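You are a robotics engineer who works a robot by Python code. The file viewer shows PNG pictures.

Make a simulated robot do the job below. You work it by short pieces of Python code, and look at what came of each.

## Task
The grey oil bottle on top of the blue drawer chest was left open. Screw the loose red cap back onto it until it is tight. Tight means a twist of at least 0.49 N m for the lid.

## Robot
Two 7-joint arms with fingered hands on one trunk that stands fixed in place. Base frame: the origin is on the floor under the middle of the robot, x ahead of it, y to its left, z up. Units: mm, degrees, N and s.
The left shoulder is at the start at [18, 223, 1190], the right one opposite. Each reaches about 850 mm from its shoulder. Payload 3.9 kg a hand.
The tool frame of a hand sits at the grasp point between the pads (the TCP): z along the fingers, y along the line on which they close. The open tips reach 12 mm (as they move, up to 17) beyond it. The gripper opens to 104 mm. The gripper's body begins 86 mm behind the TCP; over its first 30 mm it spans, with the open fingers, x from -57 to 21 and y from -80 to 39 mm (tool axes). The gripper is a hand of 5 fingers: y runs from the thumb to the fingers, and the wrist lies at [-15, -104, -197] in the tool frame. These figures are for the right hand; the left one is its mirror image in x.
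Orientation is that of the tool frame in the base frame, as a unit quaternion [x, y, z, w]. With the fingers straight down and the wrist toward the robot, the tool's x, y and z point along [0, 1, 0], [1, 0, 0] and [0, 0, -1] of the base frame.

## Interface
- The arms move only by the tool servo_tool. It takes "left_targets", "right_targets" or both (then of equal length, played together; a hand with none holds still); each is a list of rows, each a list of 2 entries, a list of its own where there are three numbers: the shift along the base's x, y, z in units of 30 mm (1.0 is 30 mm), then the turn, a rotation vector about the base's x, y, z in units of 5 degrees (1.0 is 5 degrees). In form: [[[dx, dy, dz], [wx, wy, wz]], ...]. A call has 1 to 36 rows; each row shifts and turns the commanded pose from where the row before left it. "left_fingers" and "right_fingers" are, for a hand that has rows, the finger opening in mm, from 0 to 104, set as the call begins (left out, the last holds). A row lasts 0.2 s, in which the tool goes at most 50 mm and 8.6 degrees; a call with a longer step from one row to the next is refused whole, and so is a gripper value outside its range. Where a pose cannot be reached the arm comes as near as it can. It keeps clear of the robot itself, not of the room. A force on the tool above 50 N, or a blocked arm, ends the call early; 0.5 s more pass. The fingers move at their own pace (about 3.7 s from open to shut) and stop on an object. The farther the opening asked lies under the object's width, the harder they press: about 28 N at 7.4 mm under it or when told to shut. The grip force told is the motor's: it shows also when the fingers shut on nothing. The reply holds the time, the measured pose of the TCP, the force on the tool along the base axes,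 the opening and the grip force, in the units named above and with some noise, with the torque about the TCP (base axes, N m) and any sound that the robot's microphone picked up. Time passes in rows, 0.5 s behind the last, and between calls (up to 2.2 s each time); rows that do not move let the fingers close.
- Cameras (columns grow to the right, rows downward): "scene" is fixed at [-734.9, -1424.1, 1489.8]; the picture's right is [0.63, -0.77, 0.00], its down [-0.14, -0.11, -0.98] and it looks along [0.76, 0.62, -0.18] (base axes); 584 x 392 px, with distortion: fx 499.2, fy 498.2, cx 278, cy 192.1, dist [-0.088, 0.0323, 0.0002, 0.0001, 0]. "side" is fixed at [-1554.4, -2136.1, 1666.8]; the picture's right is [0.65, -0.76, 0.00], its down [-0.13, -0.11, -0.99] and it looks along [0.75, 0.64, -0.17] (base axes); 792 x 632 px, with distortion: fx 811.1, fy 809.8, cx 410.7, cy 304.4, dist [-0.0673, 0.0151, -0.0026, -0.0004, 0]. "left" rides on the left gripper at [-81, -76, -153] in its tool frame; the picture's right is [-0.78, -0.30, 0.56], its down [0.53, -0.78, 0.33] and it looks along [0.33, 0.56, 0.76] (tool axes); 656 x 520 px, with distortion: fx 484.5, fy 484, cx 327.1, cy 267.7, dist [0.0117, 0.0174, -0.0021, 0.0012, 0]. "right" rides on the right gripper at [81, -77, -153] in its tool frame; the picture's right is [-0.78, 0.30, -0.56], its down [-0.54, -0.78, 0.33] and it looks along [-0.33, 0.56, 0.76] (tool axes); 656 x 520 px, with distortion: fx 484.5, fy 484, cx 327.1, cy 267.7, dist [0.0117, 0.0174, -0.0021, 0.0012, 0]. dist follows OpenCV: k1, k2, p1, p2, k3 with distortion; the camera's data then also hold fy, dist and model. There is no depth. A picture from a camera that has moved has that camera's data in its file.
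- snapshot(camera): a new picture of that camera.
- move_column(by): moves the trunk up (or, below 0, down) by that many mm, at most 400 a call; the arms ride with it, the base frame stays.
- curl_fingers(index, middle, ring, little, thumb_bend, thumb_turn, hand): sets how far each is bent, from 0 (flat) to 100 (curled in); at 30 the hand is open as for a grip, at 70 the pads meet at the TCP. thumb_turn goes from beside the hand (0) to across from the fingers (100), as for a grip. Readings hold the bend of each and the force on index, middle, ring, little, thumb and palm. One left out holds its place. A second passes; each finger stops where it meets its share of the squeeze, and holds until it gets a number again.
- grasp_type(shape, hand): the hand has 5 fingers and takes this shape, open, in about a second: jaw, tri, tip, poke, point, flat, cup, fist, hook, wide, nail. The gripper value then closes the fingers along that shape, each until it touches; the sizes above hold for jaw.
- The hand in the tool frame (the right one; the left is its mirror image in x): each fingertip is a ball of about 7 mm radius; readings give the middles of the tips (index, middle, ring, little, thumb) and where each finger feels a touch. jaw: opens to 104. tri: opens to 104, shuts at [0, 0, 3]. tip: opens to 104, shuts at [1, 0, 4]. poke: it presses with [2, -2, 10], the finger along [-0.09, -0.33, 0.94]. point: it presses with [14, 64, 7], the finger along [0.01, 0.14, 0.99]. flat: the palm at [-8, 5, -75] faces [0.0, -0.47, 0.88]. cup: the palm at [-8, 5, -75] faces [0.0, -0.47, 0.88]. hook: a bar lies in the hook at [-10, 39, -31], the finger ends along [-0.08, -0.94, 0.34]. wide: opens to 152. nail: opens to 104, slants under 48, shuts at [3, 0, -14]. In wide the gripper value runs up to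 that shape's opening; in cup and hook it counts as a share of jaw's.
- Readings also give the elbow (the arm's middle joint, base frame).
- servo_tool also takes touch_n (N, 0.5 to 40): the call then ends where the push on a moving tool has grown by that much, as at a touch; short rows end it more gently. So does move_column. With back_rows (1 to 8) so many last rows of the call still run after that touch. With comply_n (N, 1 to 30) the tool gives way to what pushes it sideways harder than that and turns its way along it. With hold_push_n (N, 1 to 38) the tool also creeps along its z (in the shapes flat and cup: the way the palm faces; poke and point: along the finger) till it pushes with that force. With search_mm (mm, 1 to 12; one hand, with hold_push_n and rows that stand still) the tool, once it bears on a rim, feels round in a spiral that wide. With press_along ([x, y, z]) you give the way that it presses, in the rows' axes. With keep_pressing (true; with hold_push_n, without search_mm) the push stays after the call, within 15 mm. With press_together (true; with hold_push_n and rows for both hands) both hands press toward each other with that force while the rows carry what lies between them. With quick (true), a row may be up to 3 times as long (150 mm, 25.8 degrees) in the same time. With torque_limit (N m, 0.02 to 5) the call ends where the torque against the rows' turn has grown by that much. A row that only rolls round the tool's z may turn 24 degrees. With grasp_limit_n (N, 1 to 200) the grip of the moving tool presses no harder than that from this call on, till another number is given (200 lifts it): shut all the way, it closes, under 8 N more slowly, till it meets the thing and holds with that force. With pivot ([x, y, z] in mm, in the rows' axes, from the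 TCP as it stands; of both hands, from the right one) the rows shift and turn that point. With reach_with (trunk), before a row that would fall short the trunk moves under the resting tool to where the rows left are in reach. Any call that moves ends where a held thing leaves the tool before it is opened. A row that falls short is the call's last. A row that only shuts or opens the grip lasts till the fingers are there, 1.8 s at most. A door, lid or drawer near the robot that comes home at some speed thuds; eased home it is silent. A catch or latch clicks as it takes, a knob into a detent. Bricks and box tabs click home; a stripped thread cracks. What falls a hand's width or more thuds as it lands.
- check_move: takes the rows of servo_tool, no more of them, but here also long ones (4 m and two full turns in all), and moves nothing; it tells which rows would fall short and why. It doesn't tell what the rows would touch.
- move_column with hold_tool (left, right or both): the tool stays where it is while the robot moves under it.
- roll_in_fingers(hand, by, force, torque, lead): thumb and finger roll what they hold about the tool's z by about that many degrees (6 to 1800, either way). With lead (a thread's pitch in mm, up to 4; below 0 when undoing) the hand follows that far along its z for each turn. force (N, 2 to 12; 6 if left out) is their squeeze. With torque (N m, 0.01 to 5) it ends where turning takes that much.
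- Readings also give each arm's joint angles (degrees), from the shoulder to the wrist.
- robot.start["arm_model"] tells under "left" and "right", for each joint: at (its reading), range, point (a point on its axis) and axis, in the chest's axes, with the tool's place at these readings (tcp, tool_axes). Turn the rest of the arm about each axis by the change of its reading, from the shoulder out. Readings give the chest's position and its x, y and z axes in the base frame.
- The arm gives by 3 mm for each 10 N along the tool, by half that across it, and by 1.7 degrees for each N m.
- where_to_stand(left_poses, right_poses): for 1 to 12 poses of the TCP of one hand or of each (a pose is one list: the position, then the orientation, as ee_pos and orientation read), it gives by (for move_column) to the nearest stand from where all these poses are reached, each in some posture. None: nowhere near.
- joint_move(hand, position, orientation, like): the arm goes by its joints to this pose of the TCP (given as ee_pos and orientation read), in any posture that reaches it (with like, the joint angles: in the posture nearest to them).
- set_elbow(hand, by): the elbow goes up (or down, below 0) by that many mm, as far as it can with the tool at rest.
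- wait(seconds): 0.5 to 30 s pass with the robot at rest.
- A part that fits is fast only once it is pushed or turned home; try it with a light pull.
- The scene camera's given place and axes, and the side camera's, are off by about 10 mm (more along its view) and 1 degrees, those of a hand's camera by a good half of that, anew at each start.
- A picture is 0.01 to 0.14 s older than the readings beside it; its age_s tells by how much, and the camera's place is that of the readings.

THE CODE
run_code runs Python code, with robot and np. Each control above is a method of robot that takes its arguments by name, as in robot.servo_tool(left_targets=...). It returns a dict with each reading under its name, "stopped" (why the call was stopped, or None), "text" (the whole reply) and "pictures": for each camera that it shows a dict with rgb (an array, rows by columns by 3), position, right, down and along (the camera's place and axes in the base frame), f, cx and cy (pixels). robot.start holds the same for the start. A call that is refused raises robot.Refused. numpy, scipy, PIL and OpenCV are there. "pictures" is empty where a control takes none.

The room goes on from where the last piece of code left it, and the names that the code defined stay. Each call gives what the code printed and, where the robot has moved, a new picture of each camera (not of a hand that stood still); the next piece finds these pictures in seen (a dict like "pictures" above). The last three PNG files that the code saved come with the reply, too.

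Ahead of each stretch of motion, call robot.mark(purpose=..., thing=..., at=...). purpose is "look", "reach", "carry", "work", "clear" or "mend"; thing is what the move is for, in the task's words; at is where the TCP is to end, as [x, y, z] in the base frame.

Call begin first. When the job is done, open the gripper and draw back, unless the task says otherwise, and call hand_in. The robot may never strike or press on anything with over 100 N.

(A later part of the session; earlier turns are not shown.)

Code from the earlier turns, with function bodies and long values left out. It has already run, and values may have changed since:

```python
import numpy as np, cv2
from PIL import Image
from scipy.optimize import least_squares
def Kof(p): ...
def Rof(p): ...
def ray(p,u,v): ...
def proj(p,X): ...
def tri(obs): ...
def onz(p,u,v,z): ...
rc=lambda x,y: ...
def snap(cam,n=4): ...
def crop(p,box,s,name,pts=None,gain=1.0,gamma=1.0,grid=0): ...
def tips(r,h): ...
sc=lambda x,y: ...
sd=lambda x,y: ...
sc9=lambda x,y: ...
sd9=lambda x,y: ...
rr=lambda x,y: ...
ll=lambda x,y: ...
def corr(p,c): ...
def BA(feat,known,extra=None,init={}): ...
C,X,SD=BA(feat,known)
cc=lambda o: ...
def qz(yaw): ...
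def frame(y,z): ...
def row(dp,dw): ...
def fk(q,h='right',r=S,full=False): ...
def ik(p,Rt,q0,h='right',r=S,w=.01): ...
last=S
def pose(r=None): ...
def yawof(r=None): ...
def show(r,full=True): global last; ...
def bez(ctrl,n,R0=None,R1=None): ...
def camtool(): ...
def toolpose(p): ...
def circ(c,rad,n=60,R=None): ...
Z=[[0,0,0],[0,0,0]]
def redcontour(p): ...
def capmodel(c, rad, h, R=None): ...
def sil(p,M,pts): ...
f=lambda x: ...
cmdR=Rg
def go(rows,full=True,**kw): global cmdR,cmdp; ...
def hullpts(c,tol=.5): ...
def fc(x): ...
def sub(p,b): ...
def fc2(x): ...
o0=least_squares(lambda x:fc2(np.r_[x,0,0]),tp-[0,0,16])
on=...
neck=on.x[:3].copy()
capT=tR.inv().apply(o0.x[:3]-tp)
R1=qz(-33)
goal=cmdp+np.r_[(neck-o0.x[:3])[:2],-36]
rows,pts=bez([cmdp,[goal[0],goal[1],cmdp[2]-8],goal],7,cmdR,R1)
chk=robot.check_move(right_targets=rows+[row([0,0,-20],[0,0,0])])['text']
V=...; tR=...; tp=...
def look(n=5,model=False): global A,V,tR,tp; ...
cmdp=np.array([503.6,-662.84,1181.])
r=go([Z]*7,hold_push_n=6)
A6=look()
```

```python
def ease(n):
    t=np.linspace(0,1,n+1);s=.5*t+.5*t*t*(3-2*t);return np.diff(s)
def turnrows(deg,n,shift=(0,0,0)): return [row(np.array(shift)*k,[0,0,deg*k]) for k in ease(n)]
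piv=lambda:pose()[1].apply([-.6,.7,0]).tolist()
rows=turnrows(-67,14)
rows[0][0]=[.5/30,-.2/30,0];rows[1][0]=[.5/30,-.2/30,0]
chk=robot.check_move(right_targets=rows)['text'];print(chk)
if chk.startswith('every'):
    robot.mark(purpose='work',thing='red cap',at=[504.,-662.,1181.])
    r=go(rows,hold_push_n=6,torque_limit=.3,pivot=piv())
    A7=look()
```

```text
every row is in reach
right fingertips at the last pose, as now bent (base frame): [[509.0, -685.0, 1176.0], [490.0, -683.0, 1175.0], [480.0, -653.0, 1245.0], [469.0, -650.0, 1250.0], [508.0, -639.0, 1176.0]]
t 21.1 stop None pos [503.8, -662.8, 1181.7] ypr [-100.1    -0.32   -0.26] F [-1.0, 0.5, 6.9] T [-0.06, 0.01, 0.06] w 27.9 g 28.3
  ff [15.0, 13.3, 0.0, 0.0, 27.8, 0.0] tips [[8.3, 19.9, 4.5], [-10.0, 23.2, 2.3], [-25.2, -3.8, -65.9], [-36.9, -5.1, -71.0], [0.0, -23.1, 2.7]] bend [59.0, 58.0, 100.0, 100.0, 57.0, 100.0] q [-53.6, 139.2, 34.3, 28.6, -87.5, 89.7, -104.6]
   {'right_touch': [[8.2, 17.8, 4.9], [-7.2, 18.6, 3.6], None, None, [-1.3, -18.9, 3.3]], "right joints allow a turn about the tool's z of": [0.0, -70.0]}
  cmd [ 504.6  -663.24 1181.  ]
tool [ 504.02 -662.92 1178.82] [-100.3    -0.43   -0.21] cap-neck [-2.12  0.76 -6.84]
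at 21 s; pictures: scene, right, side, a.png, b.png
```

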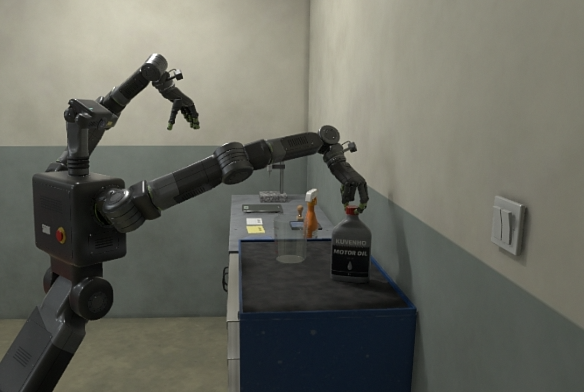

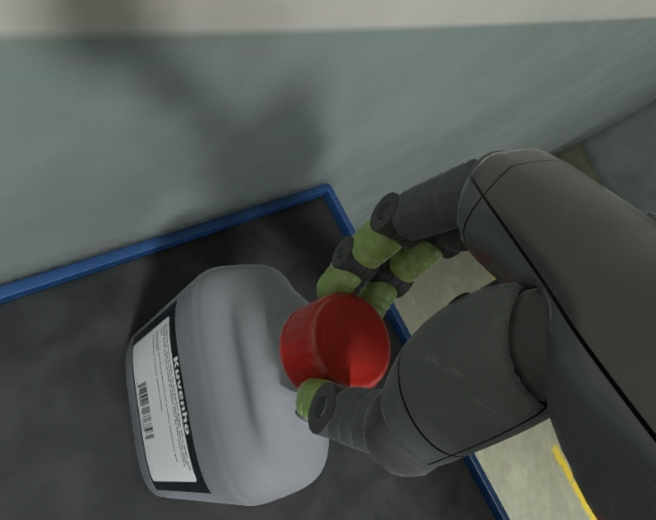

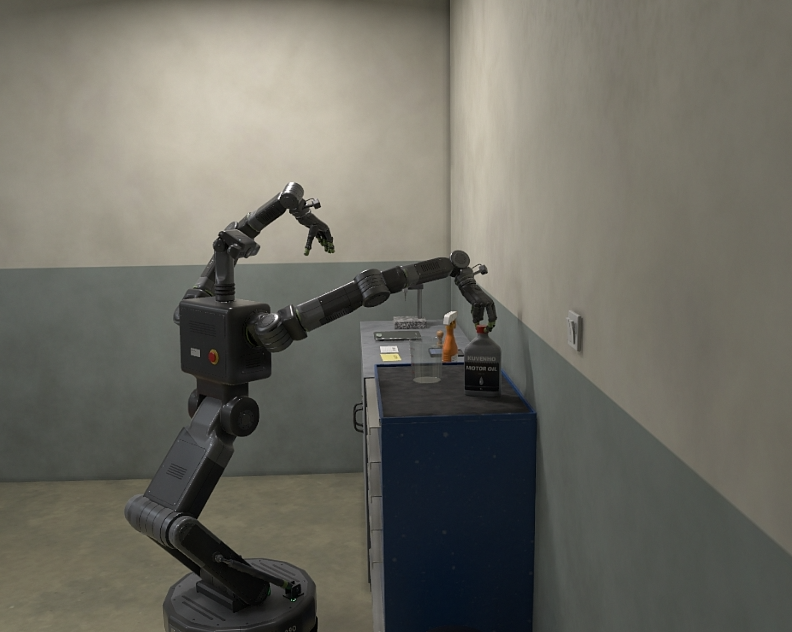

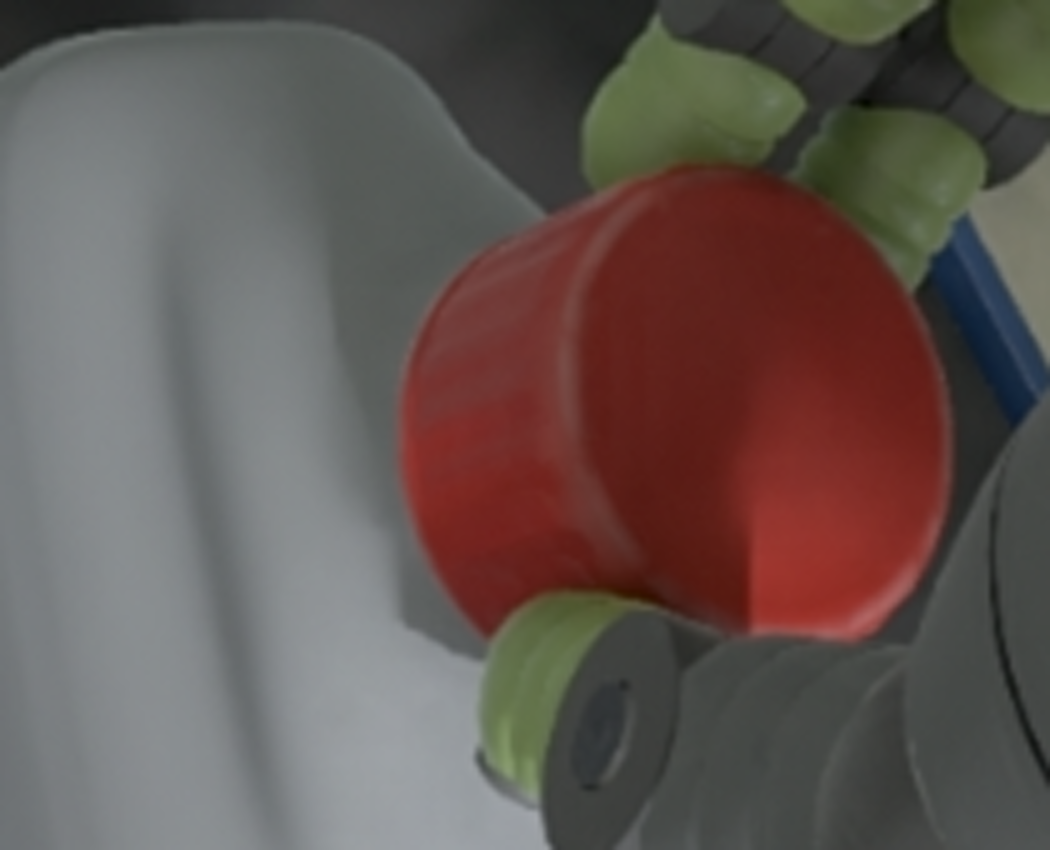

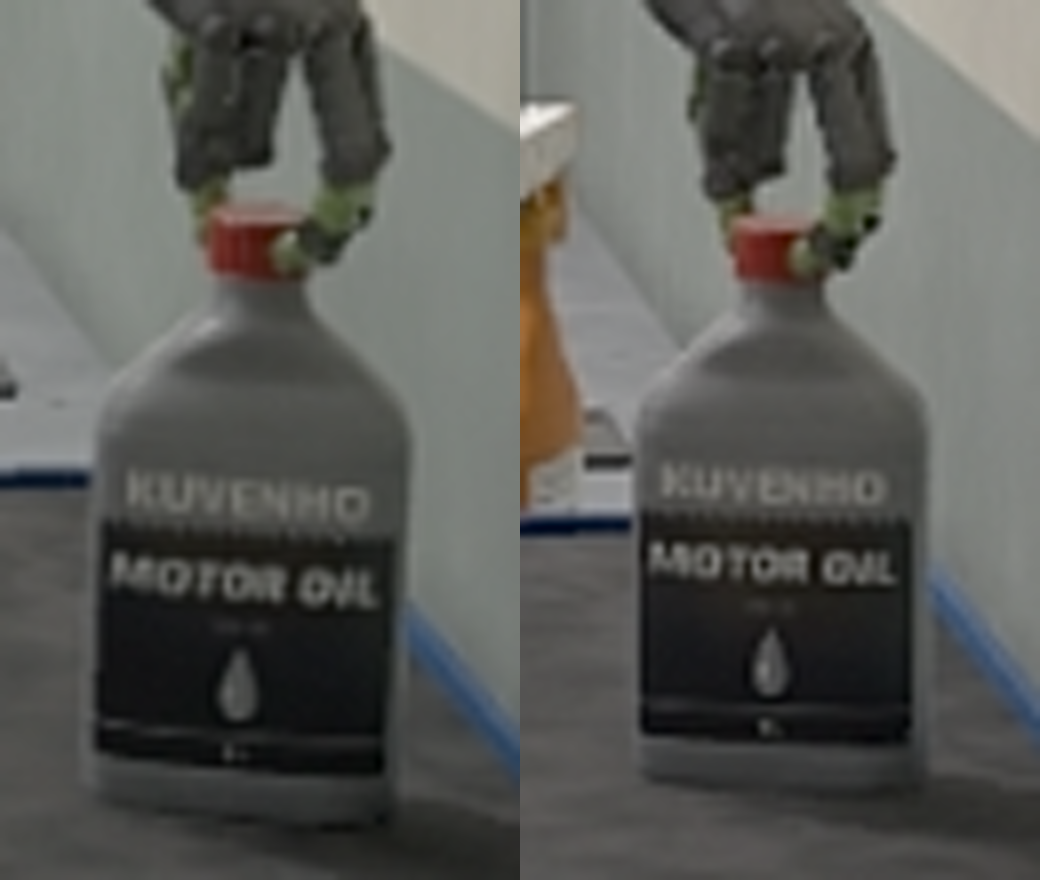

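```python
robot.mark(purpose='work',thing='red cap',at=[504.,-662.,1180.])
rows=[Z,row([0,0,1.],[0,0,0])]+turnrows(68,10)
chk=robot.check_move(right_targets=rows)['text'];print(chk)
if chk.startswith('every'):
    r=go(rows,right_fingers=50,pivot=piv())
    A8=look()
def fitcap(A):
    V=corr(A['right'],C['right']);tp,tR=toolpose(A['right'])
    c=hullpts(redcontour(A['right']))[::6]
    if last['right_width']<40: c=c[~((c[:,0]>294)&(c[:,0]<374)&(c[:,1]>372))]
    o=least_squares(lambda x:np.r_[sil(V,capmodel(x,19.35,21.45),c)],tp-[0,0,16]);
    print('cap',o.x,np.std(o.fun),'in tool',tR.inv().apply(o.x-tp),'bbox',c.min(0),c.max(0));return o.x
fitcap(A8)
```

```text
every row is in reach
right fingertips at the last pose, as now bent (base frame): [[528.0, -666.0, 1176.0], [520.0, -683.0, 1177.0], [488.0, -681.0, 1246.0], [481.0, -691.0, 1251.0], [486.0, -650.0, 1177.0]]
t 24.8 stop None pos [504.5, -661.6, 1180.4] ypr [-32.1   -0.15   0.21] F [-0.1, -0.5, -0.8] T [-0.01, -0.01, 0.0] w 50.2 g 0.0
  ff [0.0, 0.0, 0.0, 0.0, 0.0, 0.1] tips [[8.4, 31.8, 4.2], [-8.4, 31.6, 4.0], [-25.6, -7.0, -54.7], [-35.5, -8.3, -62.1], [0.3, -32.7, 2.8]] bend [51.0, 51.0, 95.0, 96.0, 51.0, 100.0] q [-37.1, 117.7, 41.9, 51.9, -81.9, 66.6, -164.9]
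   {"right joints allow a turn about the tool's z of": [70.0, 0.0]}
  cmd [ 504.6  -663.24 1182.  ]
tool [ 503.41 -662.   1179.18] [-32.33  -0.05   0.38] cap-neck [-0.71  0.31 -6.48]
cap [ 503.68 -664.94 1164.44] 0.6934806238337855 in tool [-2.43  1.84 14.73] bbox [281.62 291.12] [391.62 399.12]
at 25 s; pictures: scene, right, side, a.png, b.png
```

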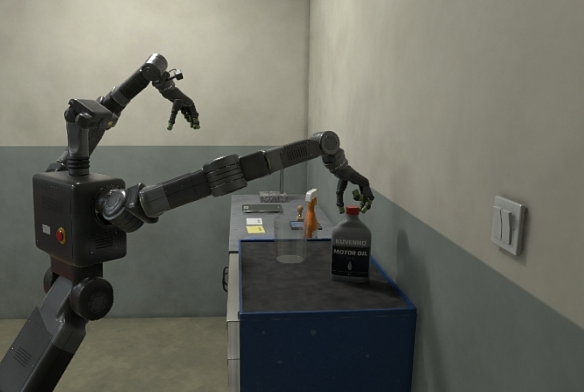

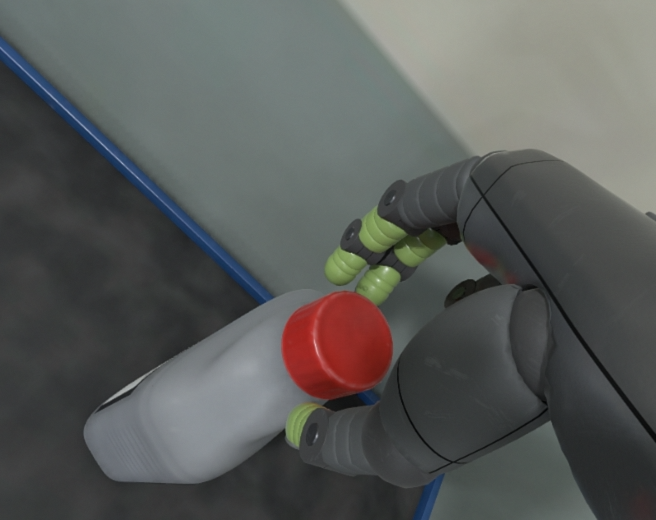

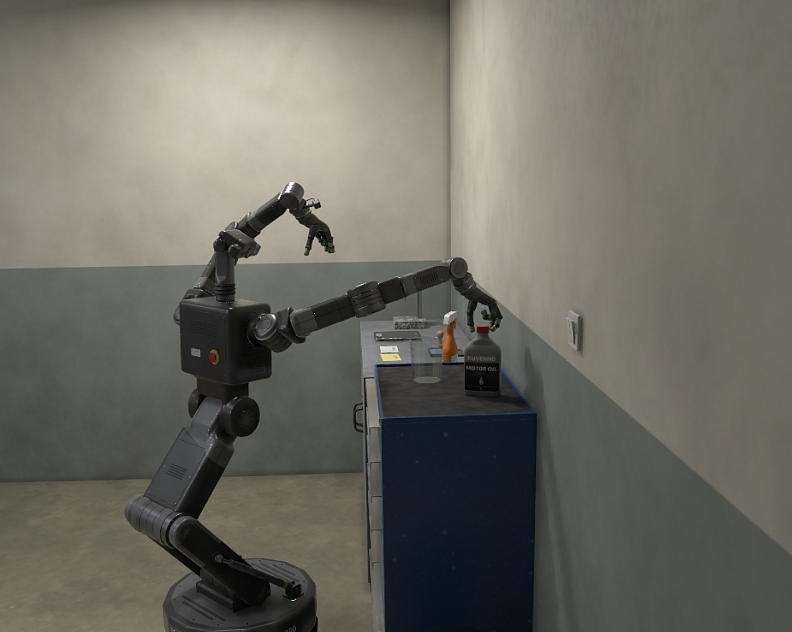

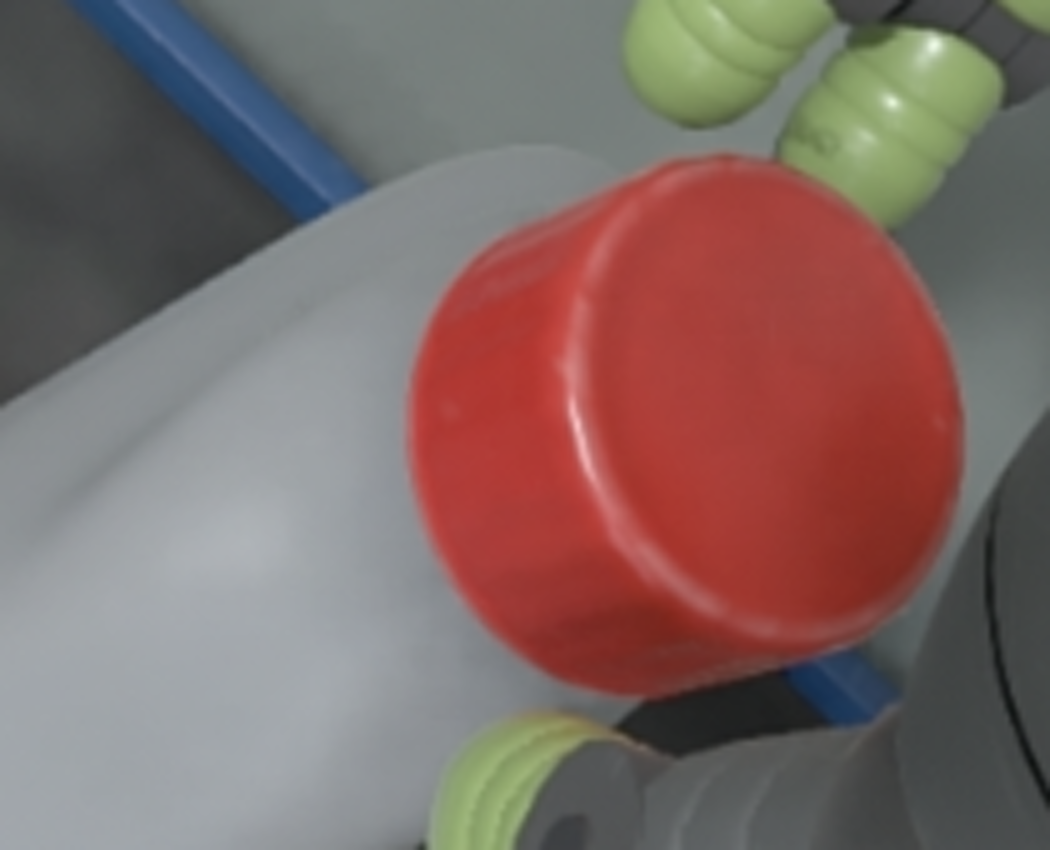

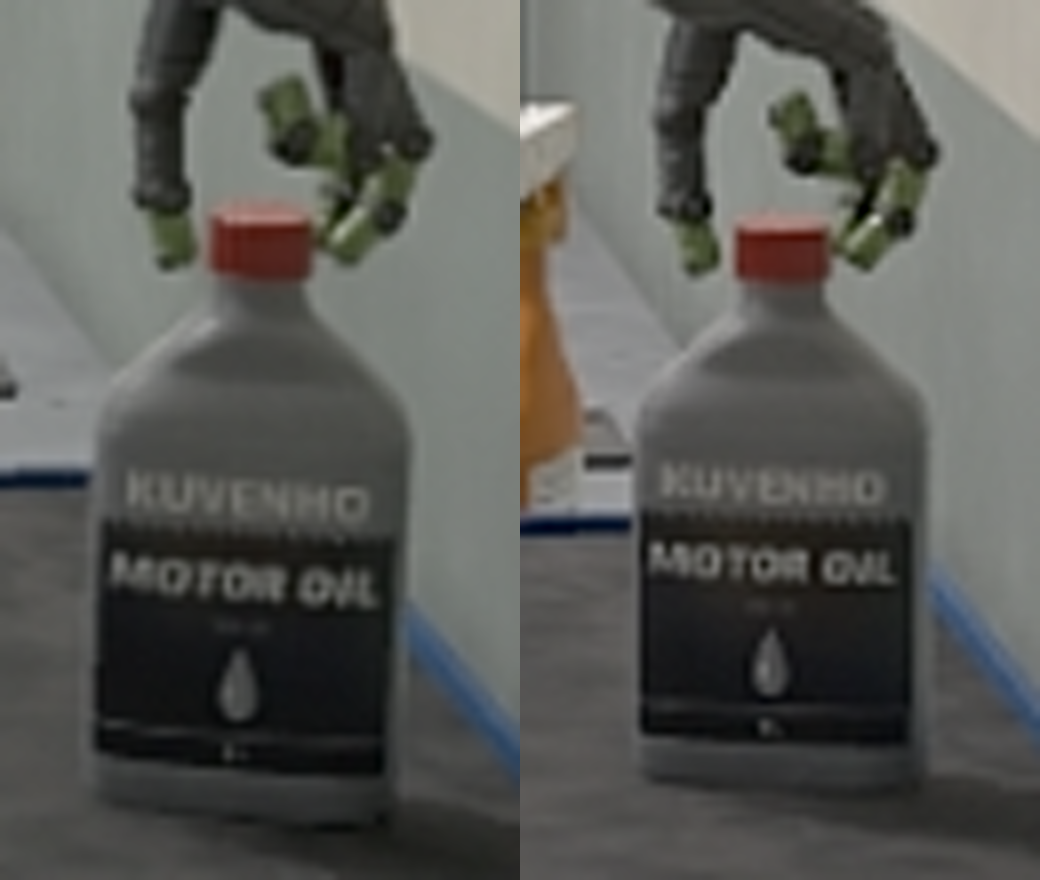

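```python
def stroke(push=8,tl=.25,deg=68):
    robot.mark(purpose='work',thing='red cap',at=pose()[0].tolist())
    r=go([Z,Z]+turnrows(-deg,13),right_fingers=0,hold_push_n=push,torque_limit=tl,pivot=piv())
    return r
def back(deg=68,up=2.,shift=(0,0,0)):
    robot.mark(purpose='work',thing='red cap',at=pose()[0].tolist())
    return go([Z,row([0,0,up],[0,0,0])]+turnrows(deg,10,shift),right_fingers=50,pivot=piv(),full=False)
def redc(A):
    out=[]
    for c,b in(('scene',(340,198,366,222)),('side',(470,318,496,342))):
        a=A[c]['rgb'][b[1]:b[3],b[0]:b[2]];w=np.clip(a[...,0]-a[...,1]-10,0,None);yy,xx=np.mgrid[b[1]:b[3],b[0]:b[2]]
        out+=[(w*xx).sum()/w.sum(),(w*yy).sum()/w.sum()]
    return np.array(out)
r=stroke()
if r['stopped'] is None and abs(r['right_wrist_torque'][2])<.15:
    back()
A9=look();fitcap(A9);print(redc(A6),redc(A8),redc(A9))
```

```text
t 29.6 stop None pos [505.6, -661.4, 1178.3] ypr [-100.33   -0.55   -0.28] F [-0.4, 0.8, 7.8] T [-0.02, 0.04, 0.0] w 28.8 g 28.2
  ff [12.9, 14.0, 0.1, 0.1, 27.7, 0.0] tips [[9.0, 22.1, 4.0], [-9.8, 22.8, 3.7], [-24.7, -4.9, -64.5], [-37.4, -4.9, -69.9], [-0.1, -22.5, 3.4]] bend [59.0, 58.0, 100.0, 100.0, 58.0, 100.0] q [-52.5, 139.4, 29.8, 30.3, -83.9, 88.2, -103.2]
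   {'right_touch': [[7.0, 17.7, 4.2], [-8.1, 18.9, 3.9], None, None, [0.0, -17.4, 3.3]], "right joints allow a turn about the tool's z of": [0.0, -70.0]}
  cmd [ 504.6  -663.24 1182.  ]
t 33.4 stop None pos [504.2, -661.3, 1173.8] ypr [-32.51  -0.3    0.17] F [-1.0, -1.0, -0.9] T [-0.01, 0.01, -0.02] w 50.1 g 0.0
   {"right joints allow a turn about the tool's z of": [70.0, 0.0]}
  cmd [ 504.6  -663.24 1184.  ]
tool [ 504.21 -662.38 1172.72] [-32.57  -0.3    0.21] cap-neck [  0.15  -0.11 -12.94]
cap [ 504.23 -664.74 1162.75] 0.7369446185632178 in tool [-2.04  1.27  9.96] bbox [285.88 287.88] [398.38 398.88]
[352.31 209.84 482.44 328.31] [351.59 209.44 481.74 328.54] [351.31 209.72 481.59 328.48]
at 33 s; pictures: scene, right, side, a.png, b.png
```

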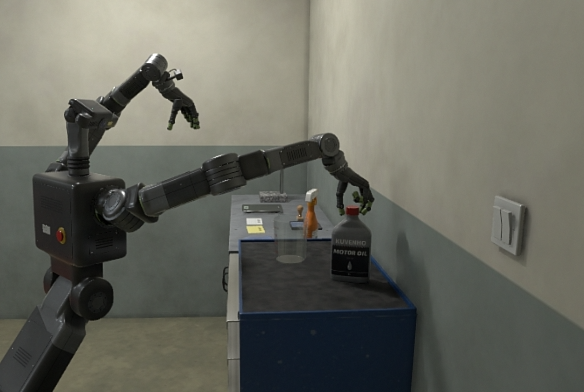

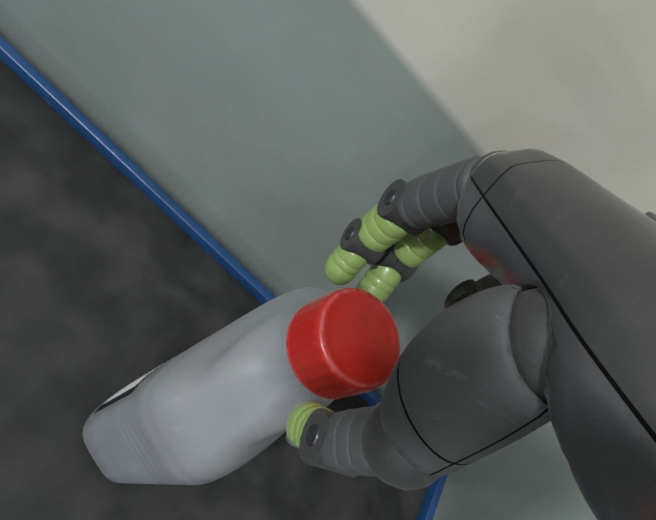

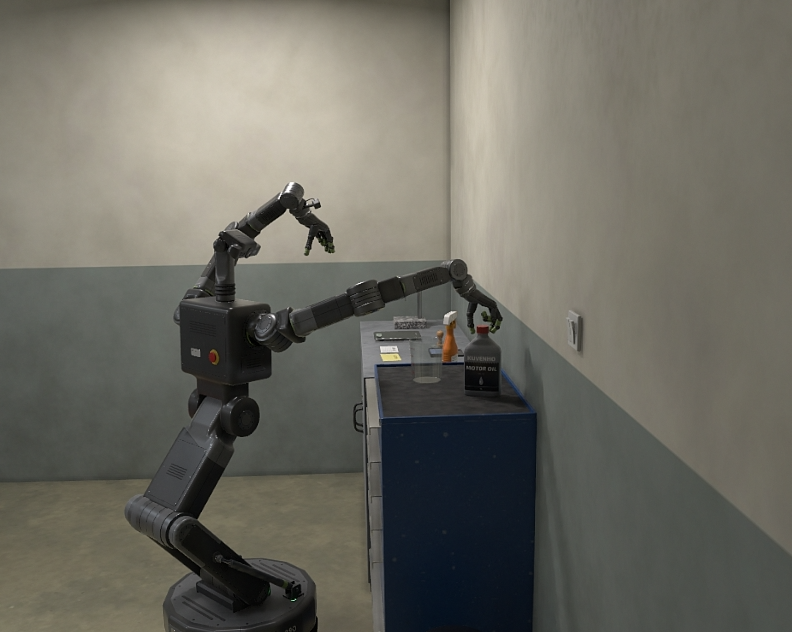

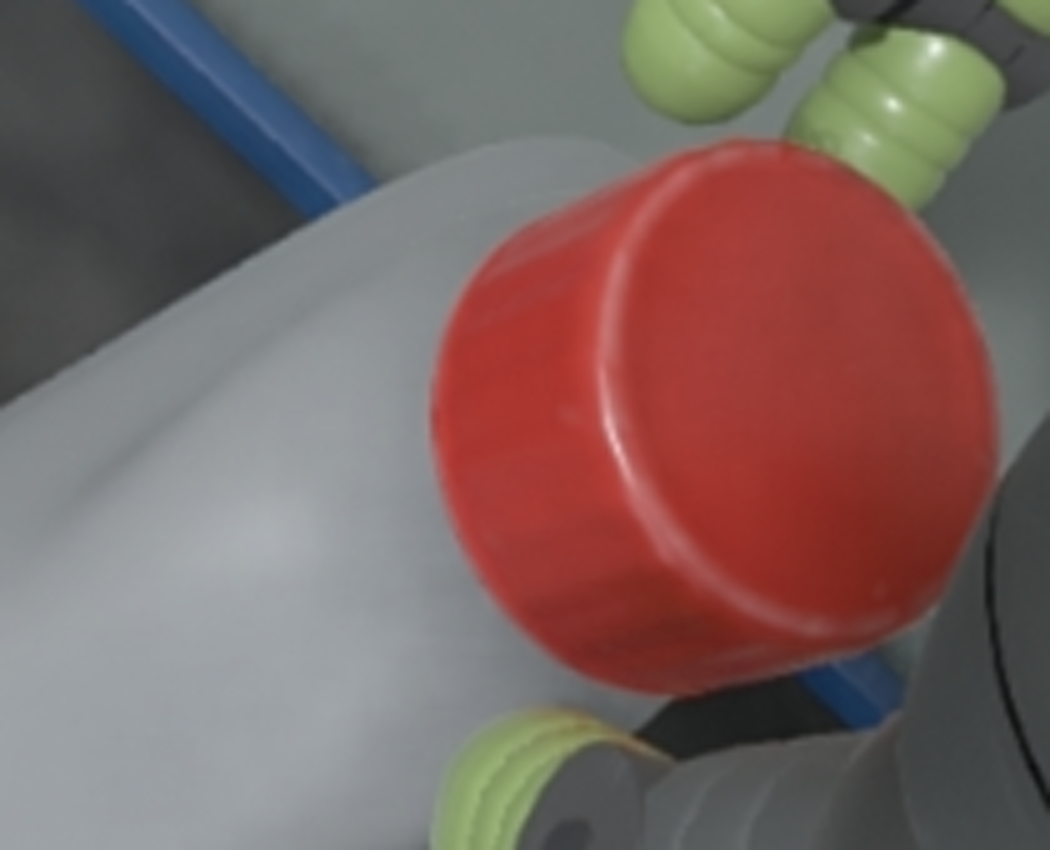

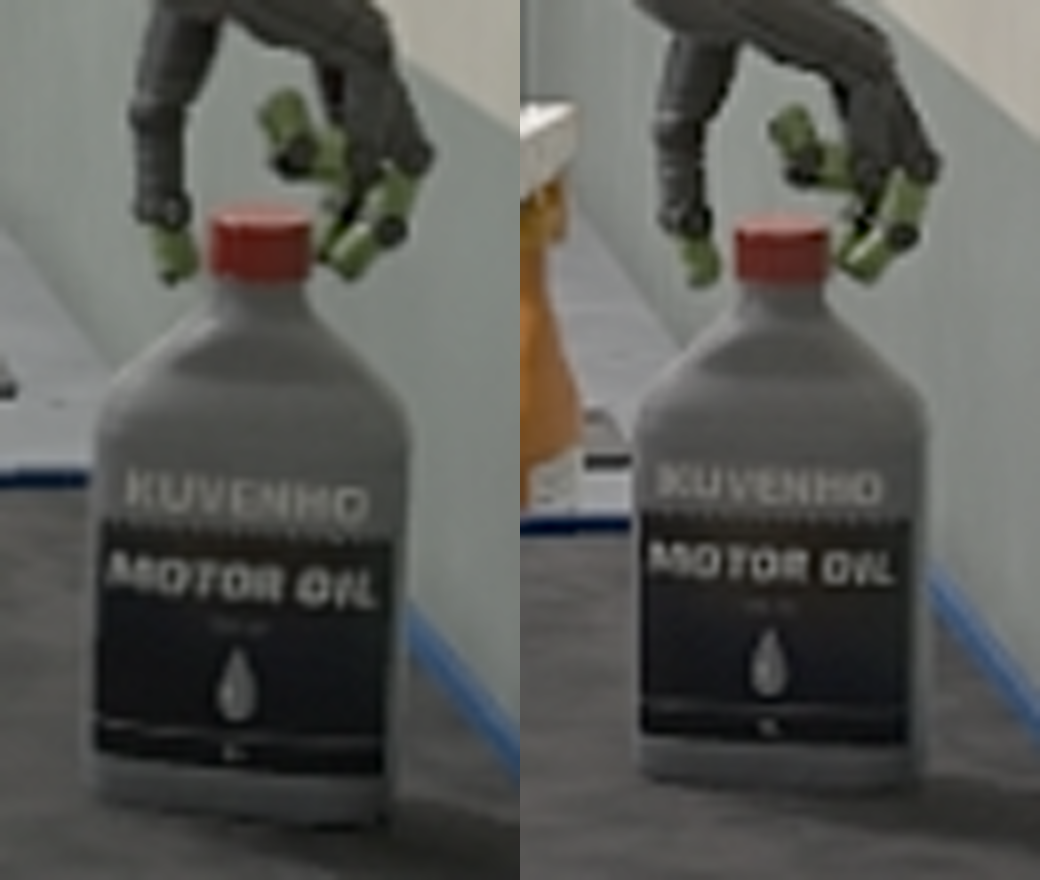

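```python
def stroke(push=6,tl=.25,deg=68,pre=None):
    robot.mark(purpose='work',thing='red cap',at=pose()[0].tolist())
    if pre is not None:
        go([row(np.array(pre)*.7,[0,0,0]),row(np.array(pre)*.3,[0,0,0])],right_fingers=44,full=False)
    return go([Z,Z]+turnrows(-deg,13),right_fingers=0,hold_push_n=push,torque_limit=tl,pivot=piv())
def back(deg=68,up=4.,shift=(0,0,0)):
    robot.mark(purpose='work',thing='red cap',at=pose()[0].tolist())
    return go([row([0,0,up/2],[0,0,0])]*2+[Z]*2+turnrows(deg,10,shift),right_fingers=50,pivot=piv(),full=False)
r=stroke(pre=[0,0,5.5])
if r['stopped'] is None and abs(r['right_wrist_torque'][2])<.15:
    back()
A10=look();fitcap(A10);print(redc(A10))
```

```text
t 34.2 stop None pos [504.0, -662.5, 1181.2] ypr [-32.51  -0.3    0.17] F [-0.1, 0.9, 0.3] T [0.0, -0.01, 0.0] w 44.0 g 0.1
   {"right joints allow a turn about the tool's z of": [70.0, 0.0]}
  cmd [ 504.6  -663.24 1189.5 ]
t 38.8 stop None pos [505.1, -662.2, 1176.4] ypr [-100.44   -0.32   -0.26] F [-0.1, -2.3, 7.5] T [-0.02, 0.02, 0.03] w 29.4 g 28.1
  ff [12.1, 15.3, 0.0, 0.0, 24.9, 0.1] tips [[9.6, 21.9, 3.6], [-8.2, 23.0, 4.2], [-25.2, -3.8, -65.1], [-37.4, -6.5, -69.7], [-1.3, -23.5, 2.0]] bend [60.0, 58.0, 100.0, 100.0, 58.0, 100.0] q [-52.3, 140.5, 25.8, 29.7, -80.2, 87.4, -103.5]
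   {'right_touch': [[7.1, 17.7, 3.3], [-8.8, 19.2, 4.1], None, None, [-1.0, -19.6, 2.0]], "right joints allow a turn about the tool's z of": [0.0, -70.0]}
  cmd [ 504.6  -663.24 1189.5 ]
t 42.0 stop None pos [503.7, -661.8, 1179.1] ypr [-32.26  -0.16  -0.05] F [0.3, 0.5, 0.3] T [0.01, -0.01, 0.01] w 50.5 g 0.1
   {"right joints allow a turn about the tool's z of": [70.0, 0.0]}
  cmd [ 504.6  -663.24 1193.5 ]
tool [ 502.5  -661.28 1177.42] [-32.32  -0.07   0.06] cap-neck [-1.61  0.94 -8.23]
cap [ 501.43 -664.5  1162.86] 0.7206172705417659 in tool [-3.32  0.81 14.55] bbox [282.62 294.12] [392.88 402.62]
[351.3  210.02 481.45 328.9 ]
at 42 s; pictures: scene, right, side, a.png, b.png
```

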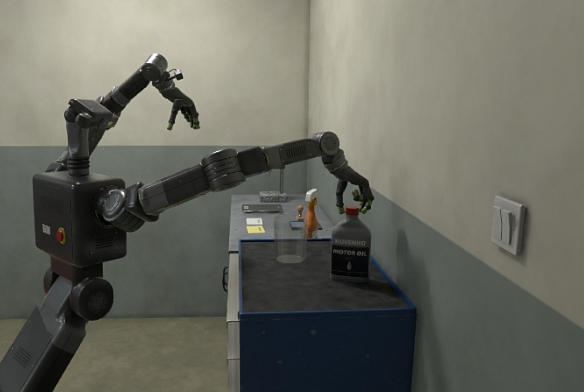

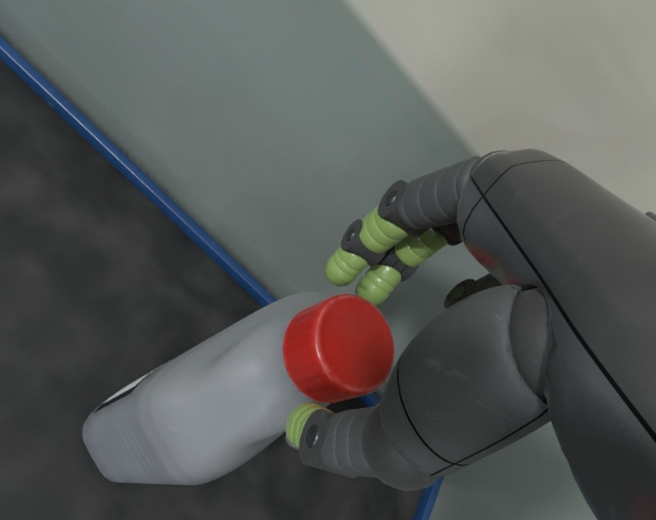

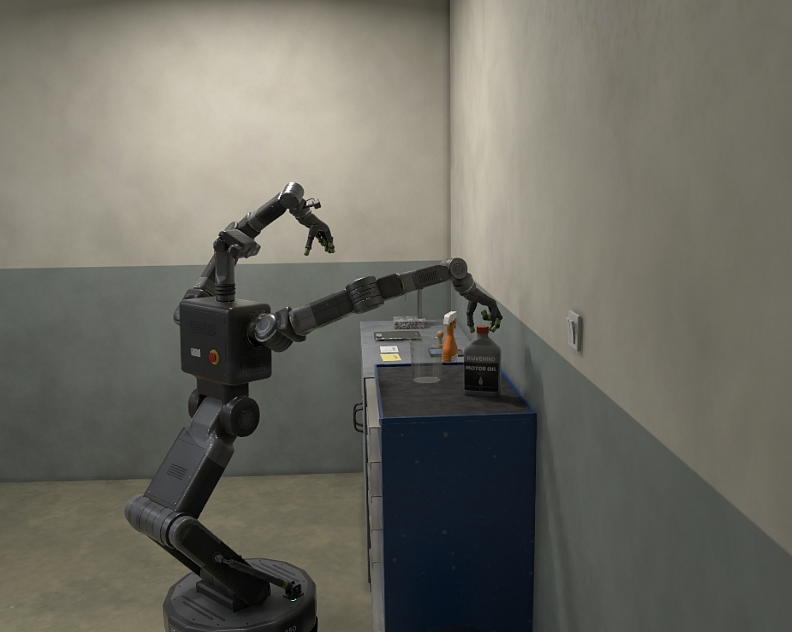

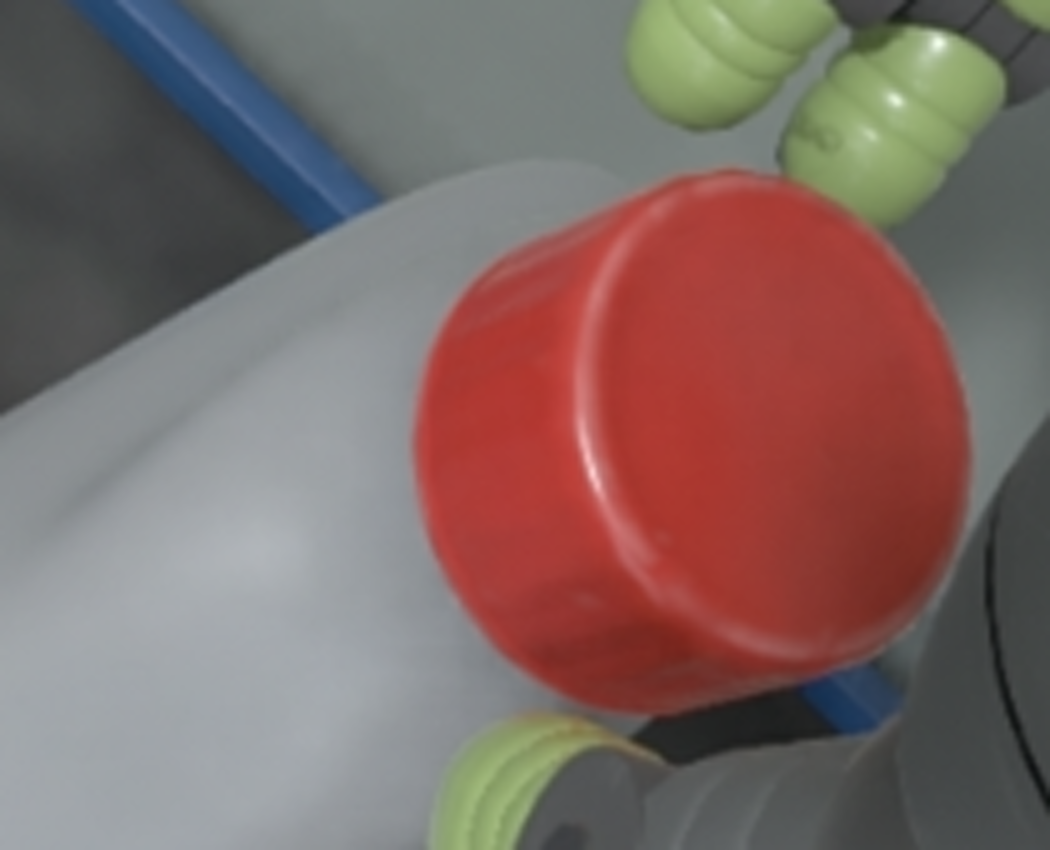

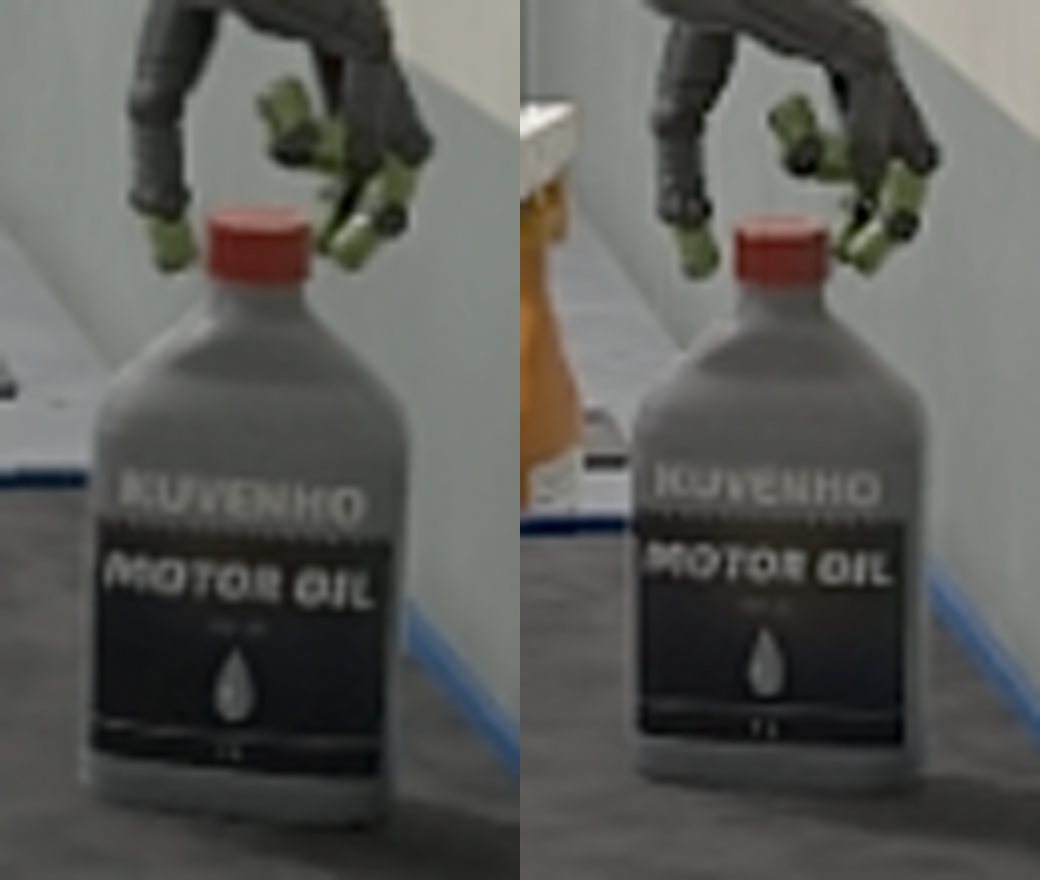

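```python
def stroke(push=6,tl=.25,deg=68,pre=(0,0,0)):
    robot.mark(purpose='work',thing='red cap',at=pose()[0].tolist())
    return go([Z,row(pre,[0,0,0])]+turnrows(-deg,13),right_fingers=0,hold_push_n=push,torque_limit=tl,pivot=piv())
r=stroke(push=7,pre=[-.4,-.8,0])
if r['stopped'] is None and abs(r['right_wrist_torque'][2])<.13:
    back()
A11=look();fitcap(A11);print(redc(A11))
```

```text
t 47.4 stop None pos [505.9, -661.6, 1175.9] ypr [-100.33   -0.31   -0.37] F [0.0, 0.5, 7.4] T [0.0, -0.01, 0.14] w 28.7 g 28.3
  ff [14.2, 12.4, 0.0, 0.0, 27.6, 0.0] tips [[9.0, 20.1, 3.0], [-9.4, 22.8, 4.2], [-24.2, -4.4, -66.5], [-37.6, -5.5, -70.3], [-0.5, -23.8, 1.9]] bend [60.0, 59.0, 100.0, 100.0, 58.0, 100.0] q [-51.7, 141.4, 21.0, 30.1, -75.8, 86.0, -103.7]
   {'right_touch': [[8.8, 16.5, 2.4], [-8.1, 19.5, 3.6], None, None, [-0.4, -18.7, 2.6]], "right joints allow a turn about the tool's z of": [0.0, -70.0]}
  cmd [ 504.2  -664.04 1193.5 ]
tool [ 504.23 -662.94 1175.87] [-100.52   -0.52   -0.19] cap-neck [-1.89  0.76 -9.8 ]
cap [ 499.86 -664.02 1162.39] 0.9510793464739778 in tool [-4.23  1.84 13.44] bbox [286.38 292.62] [397.62 389.62]
[348.82 210.54 479.02 329.35]
at 47 s; pictures: scene, right, side, a.png, b.png
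```

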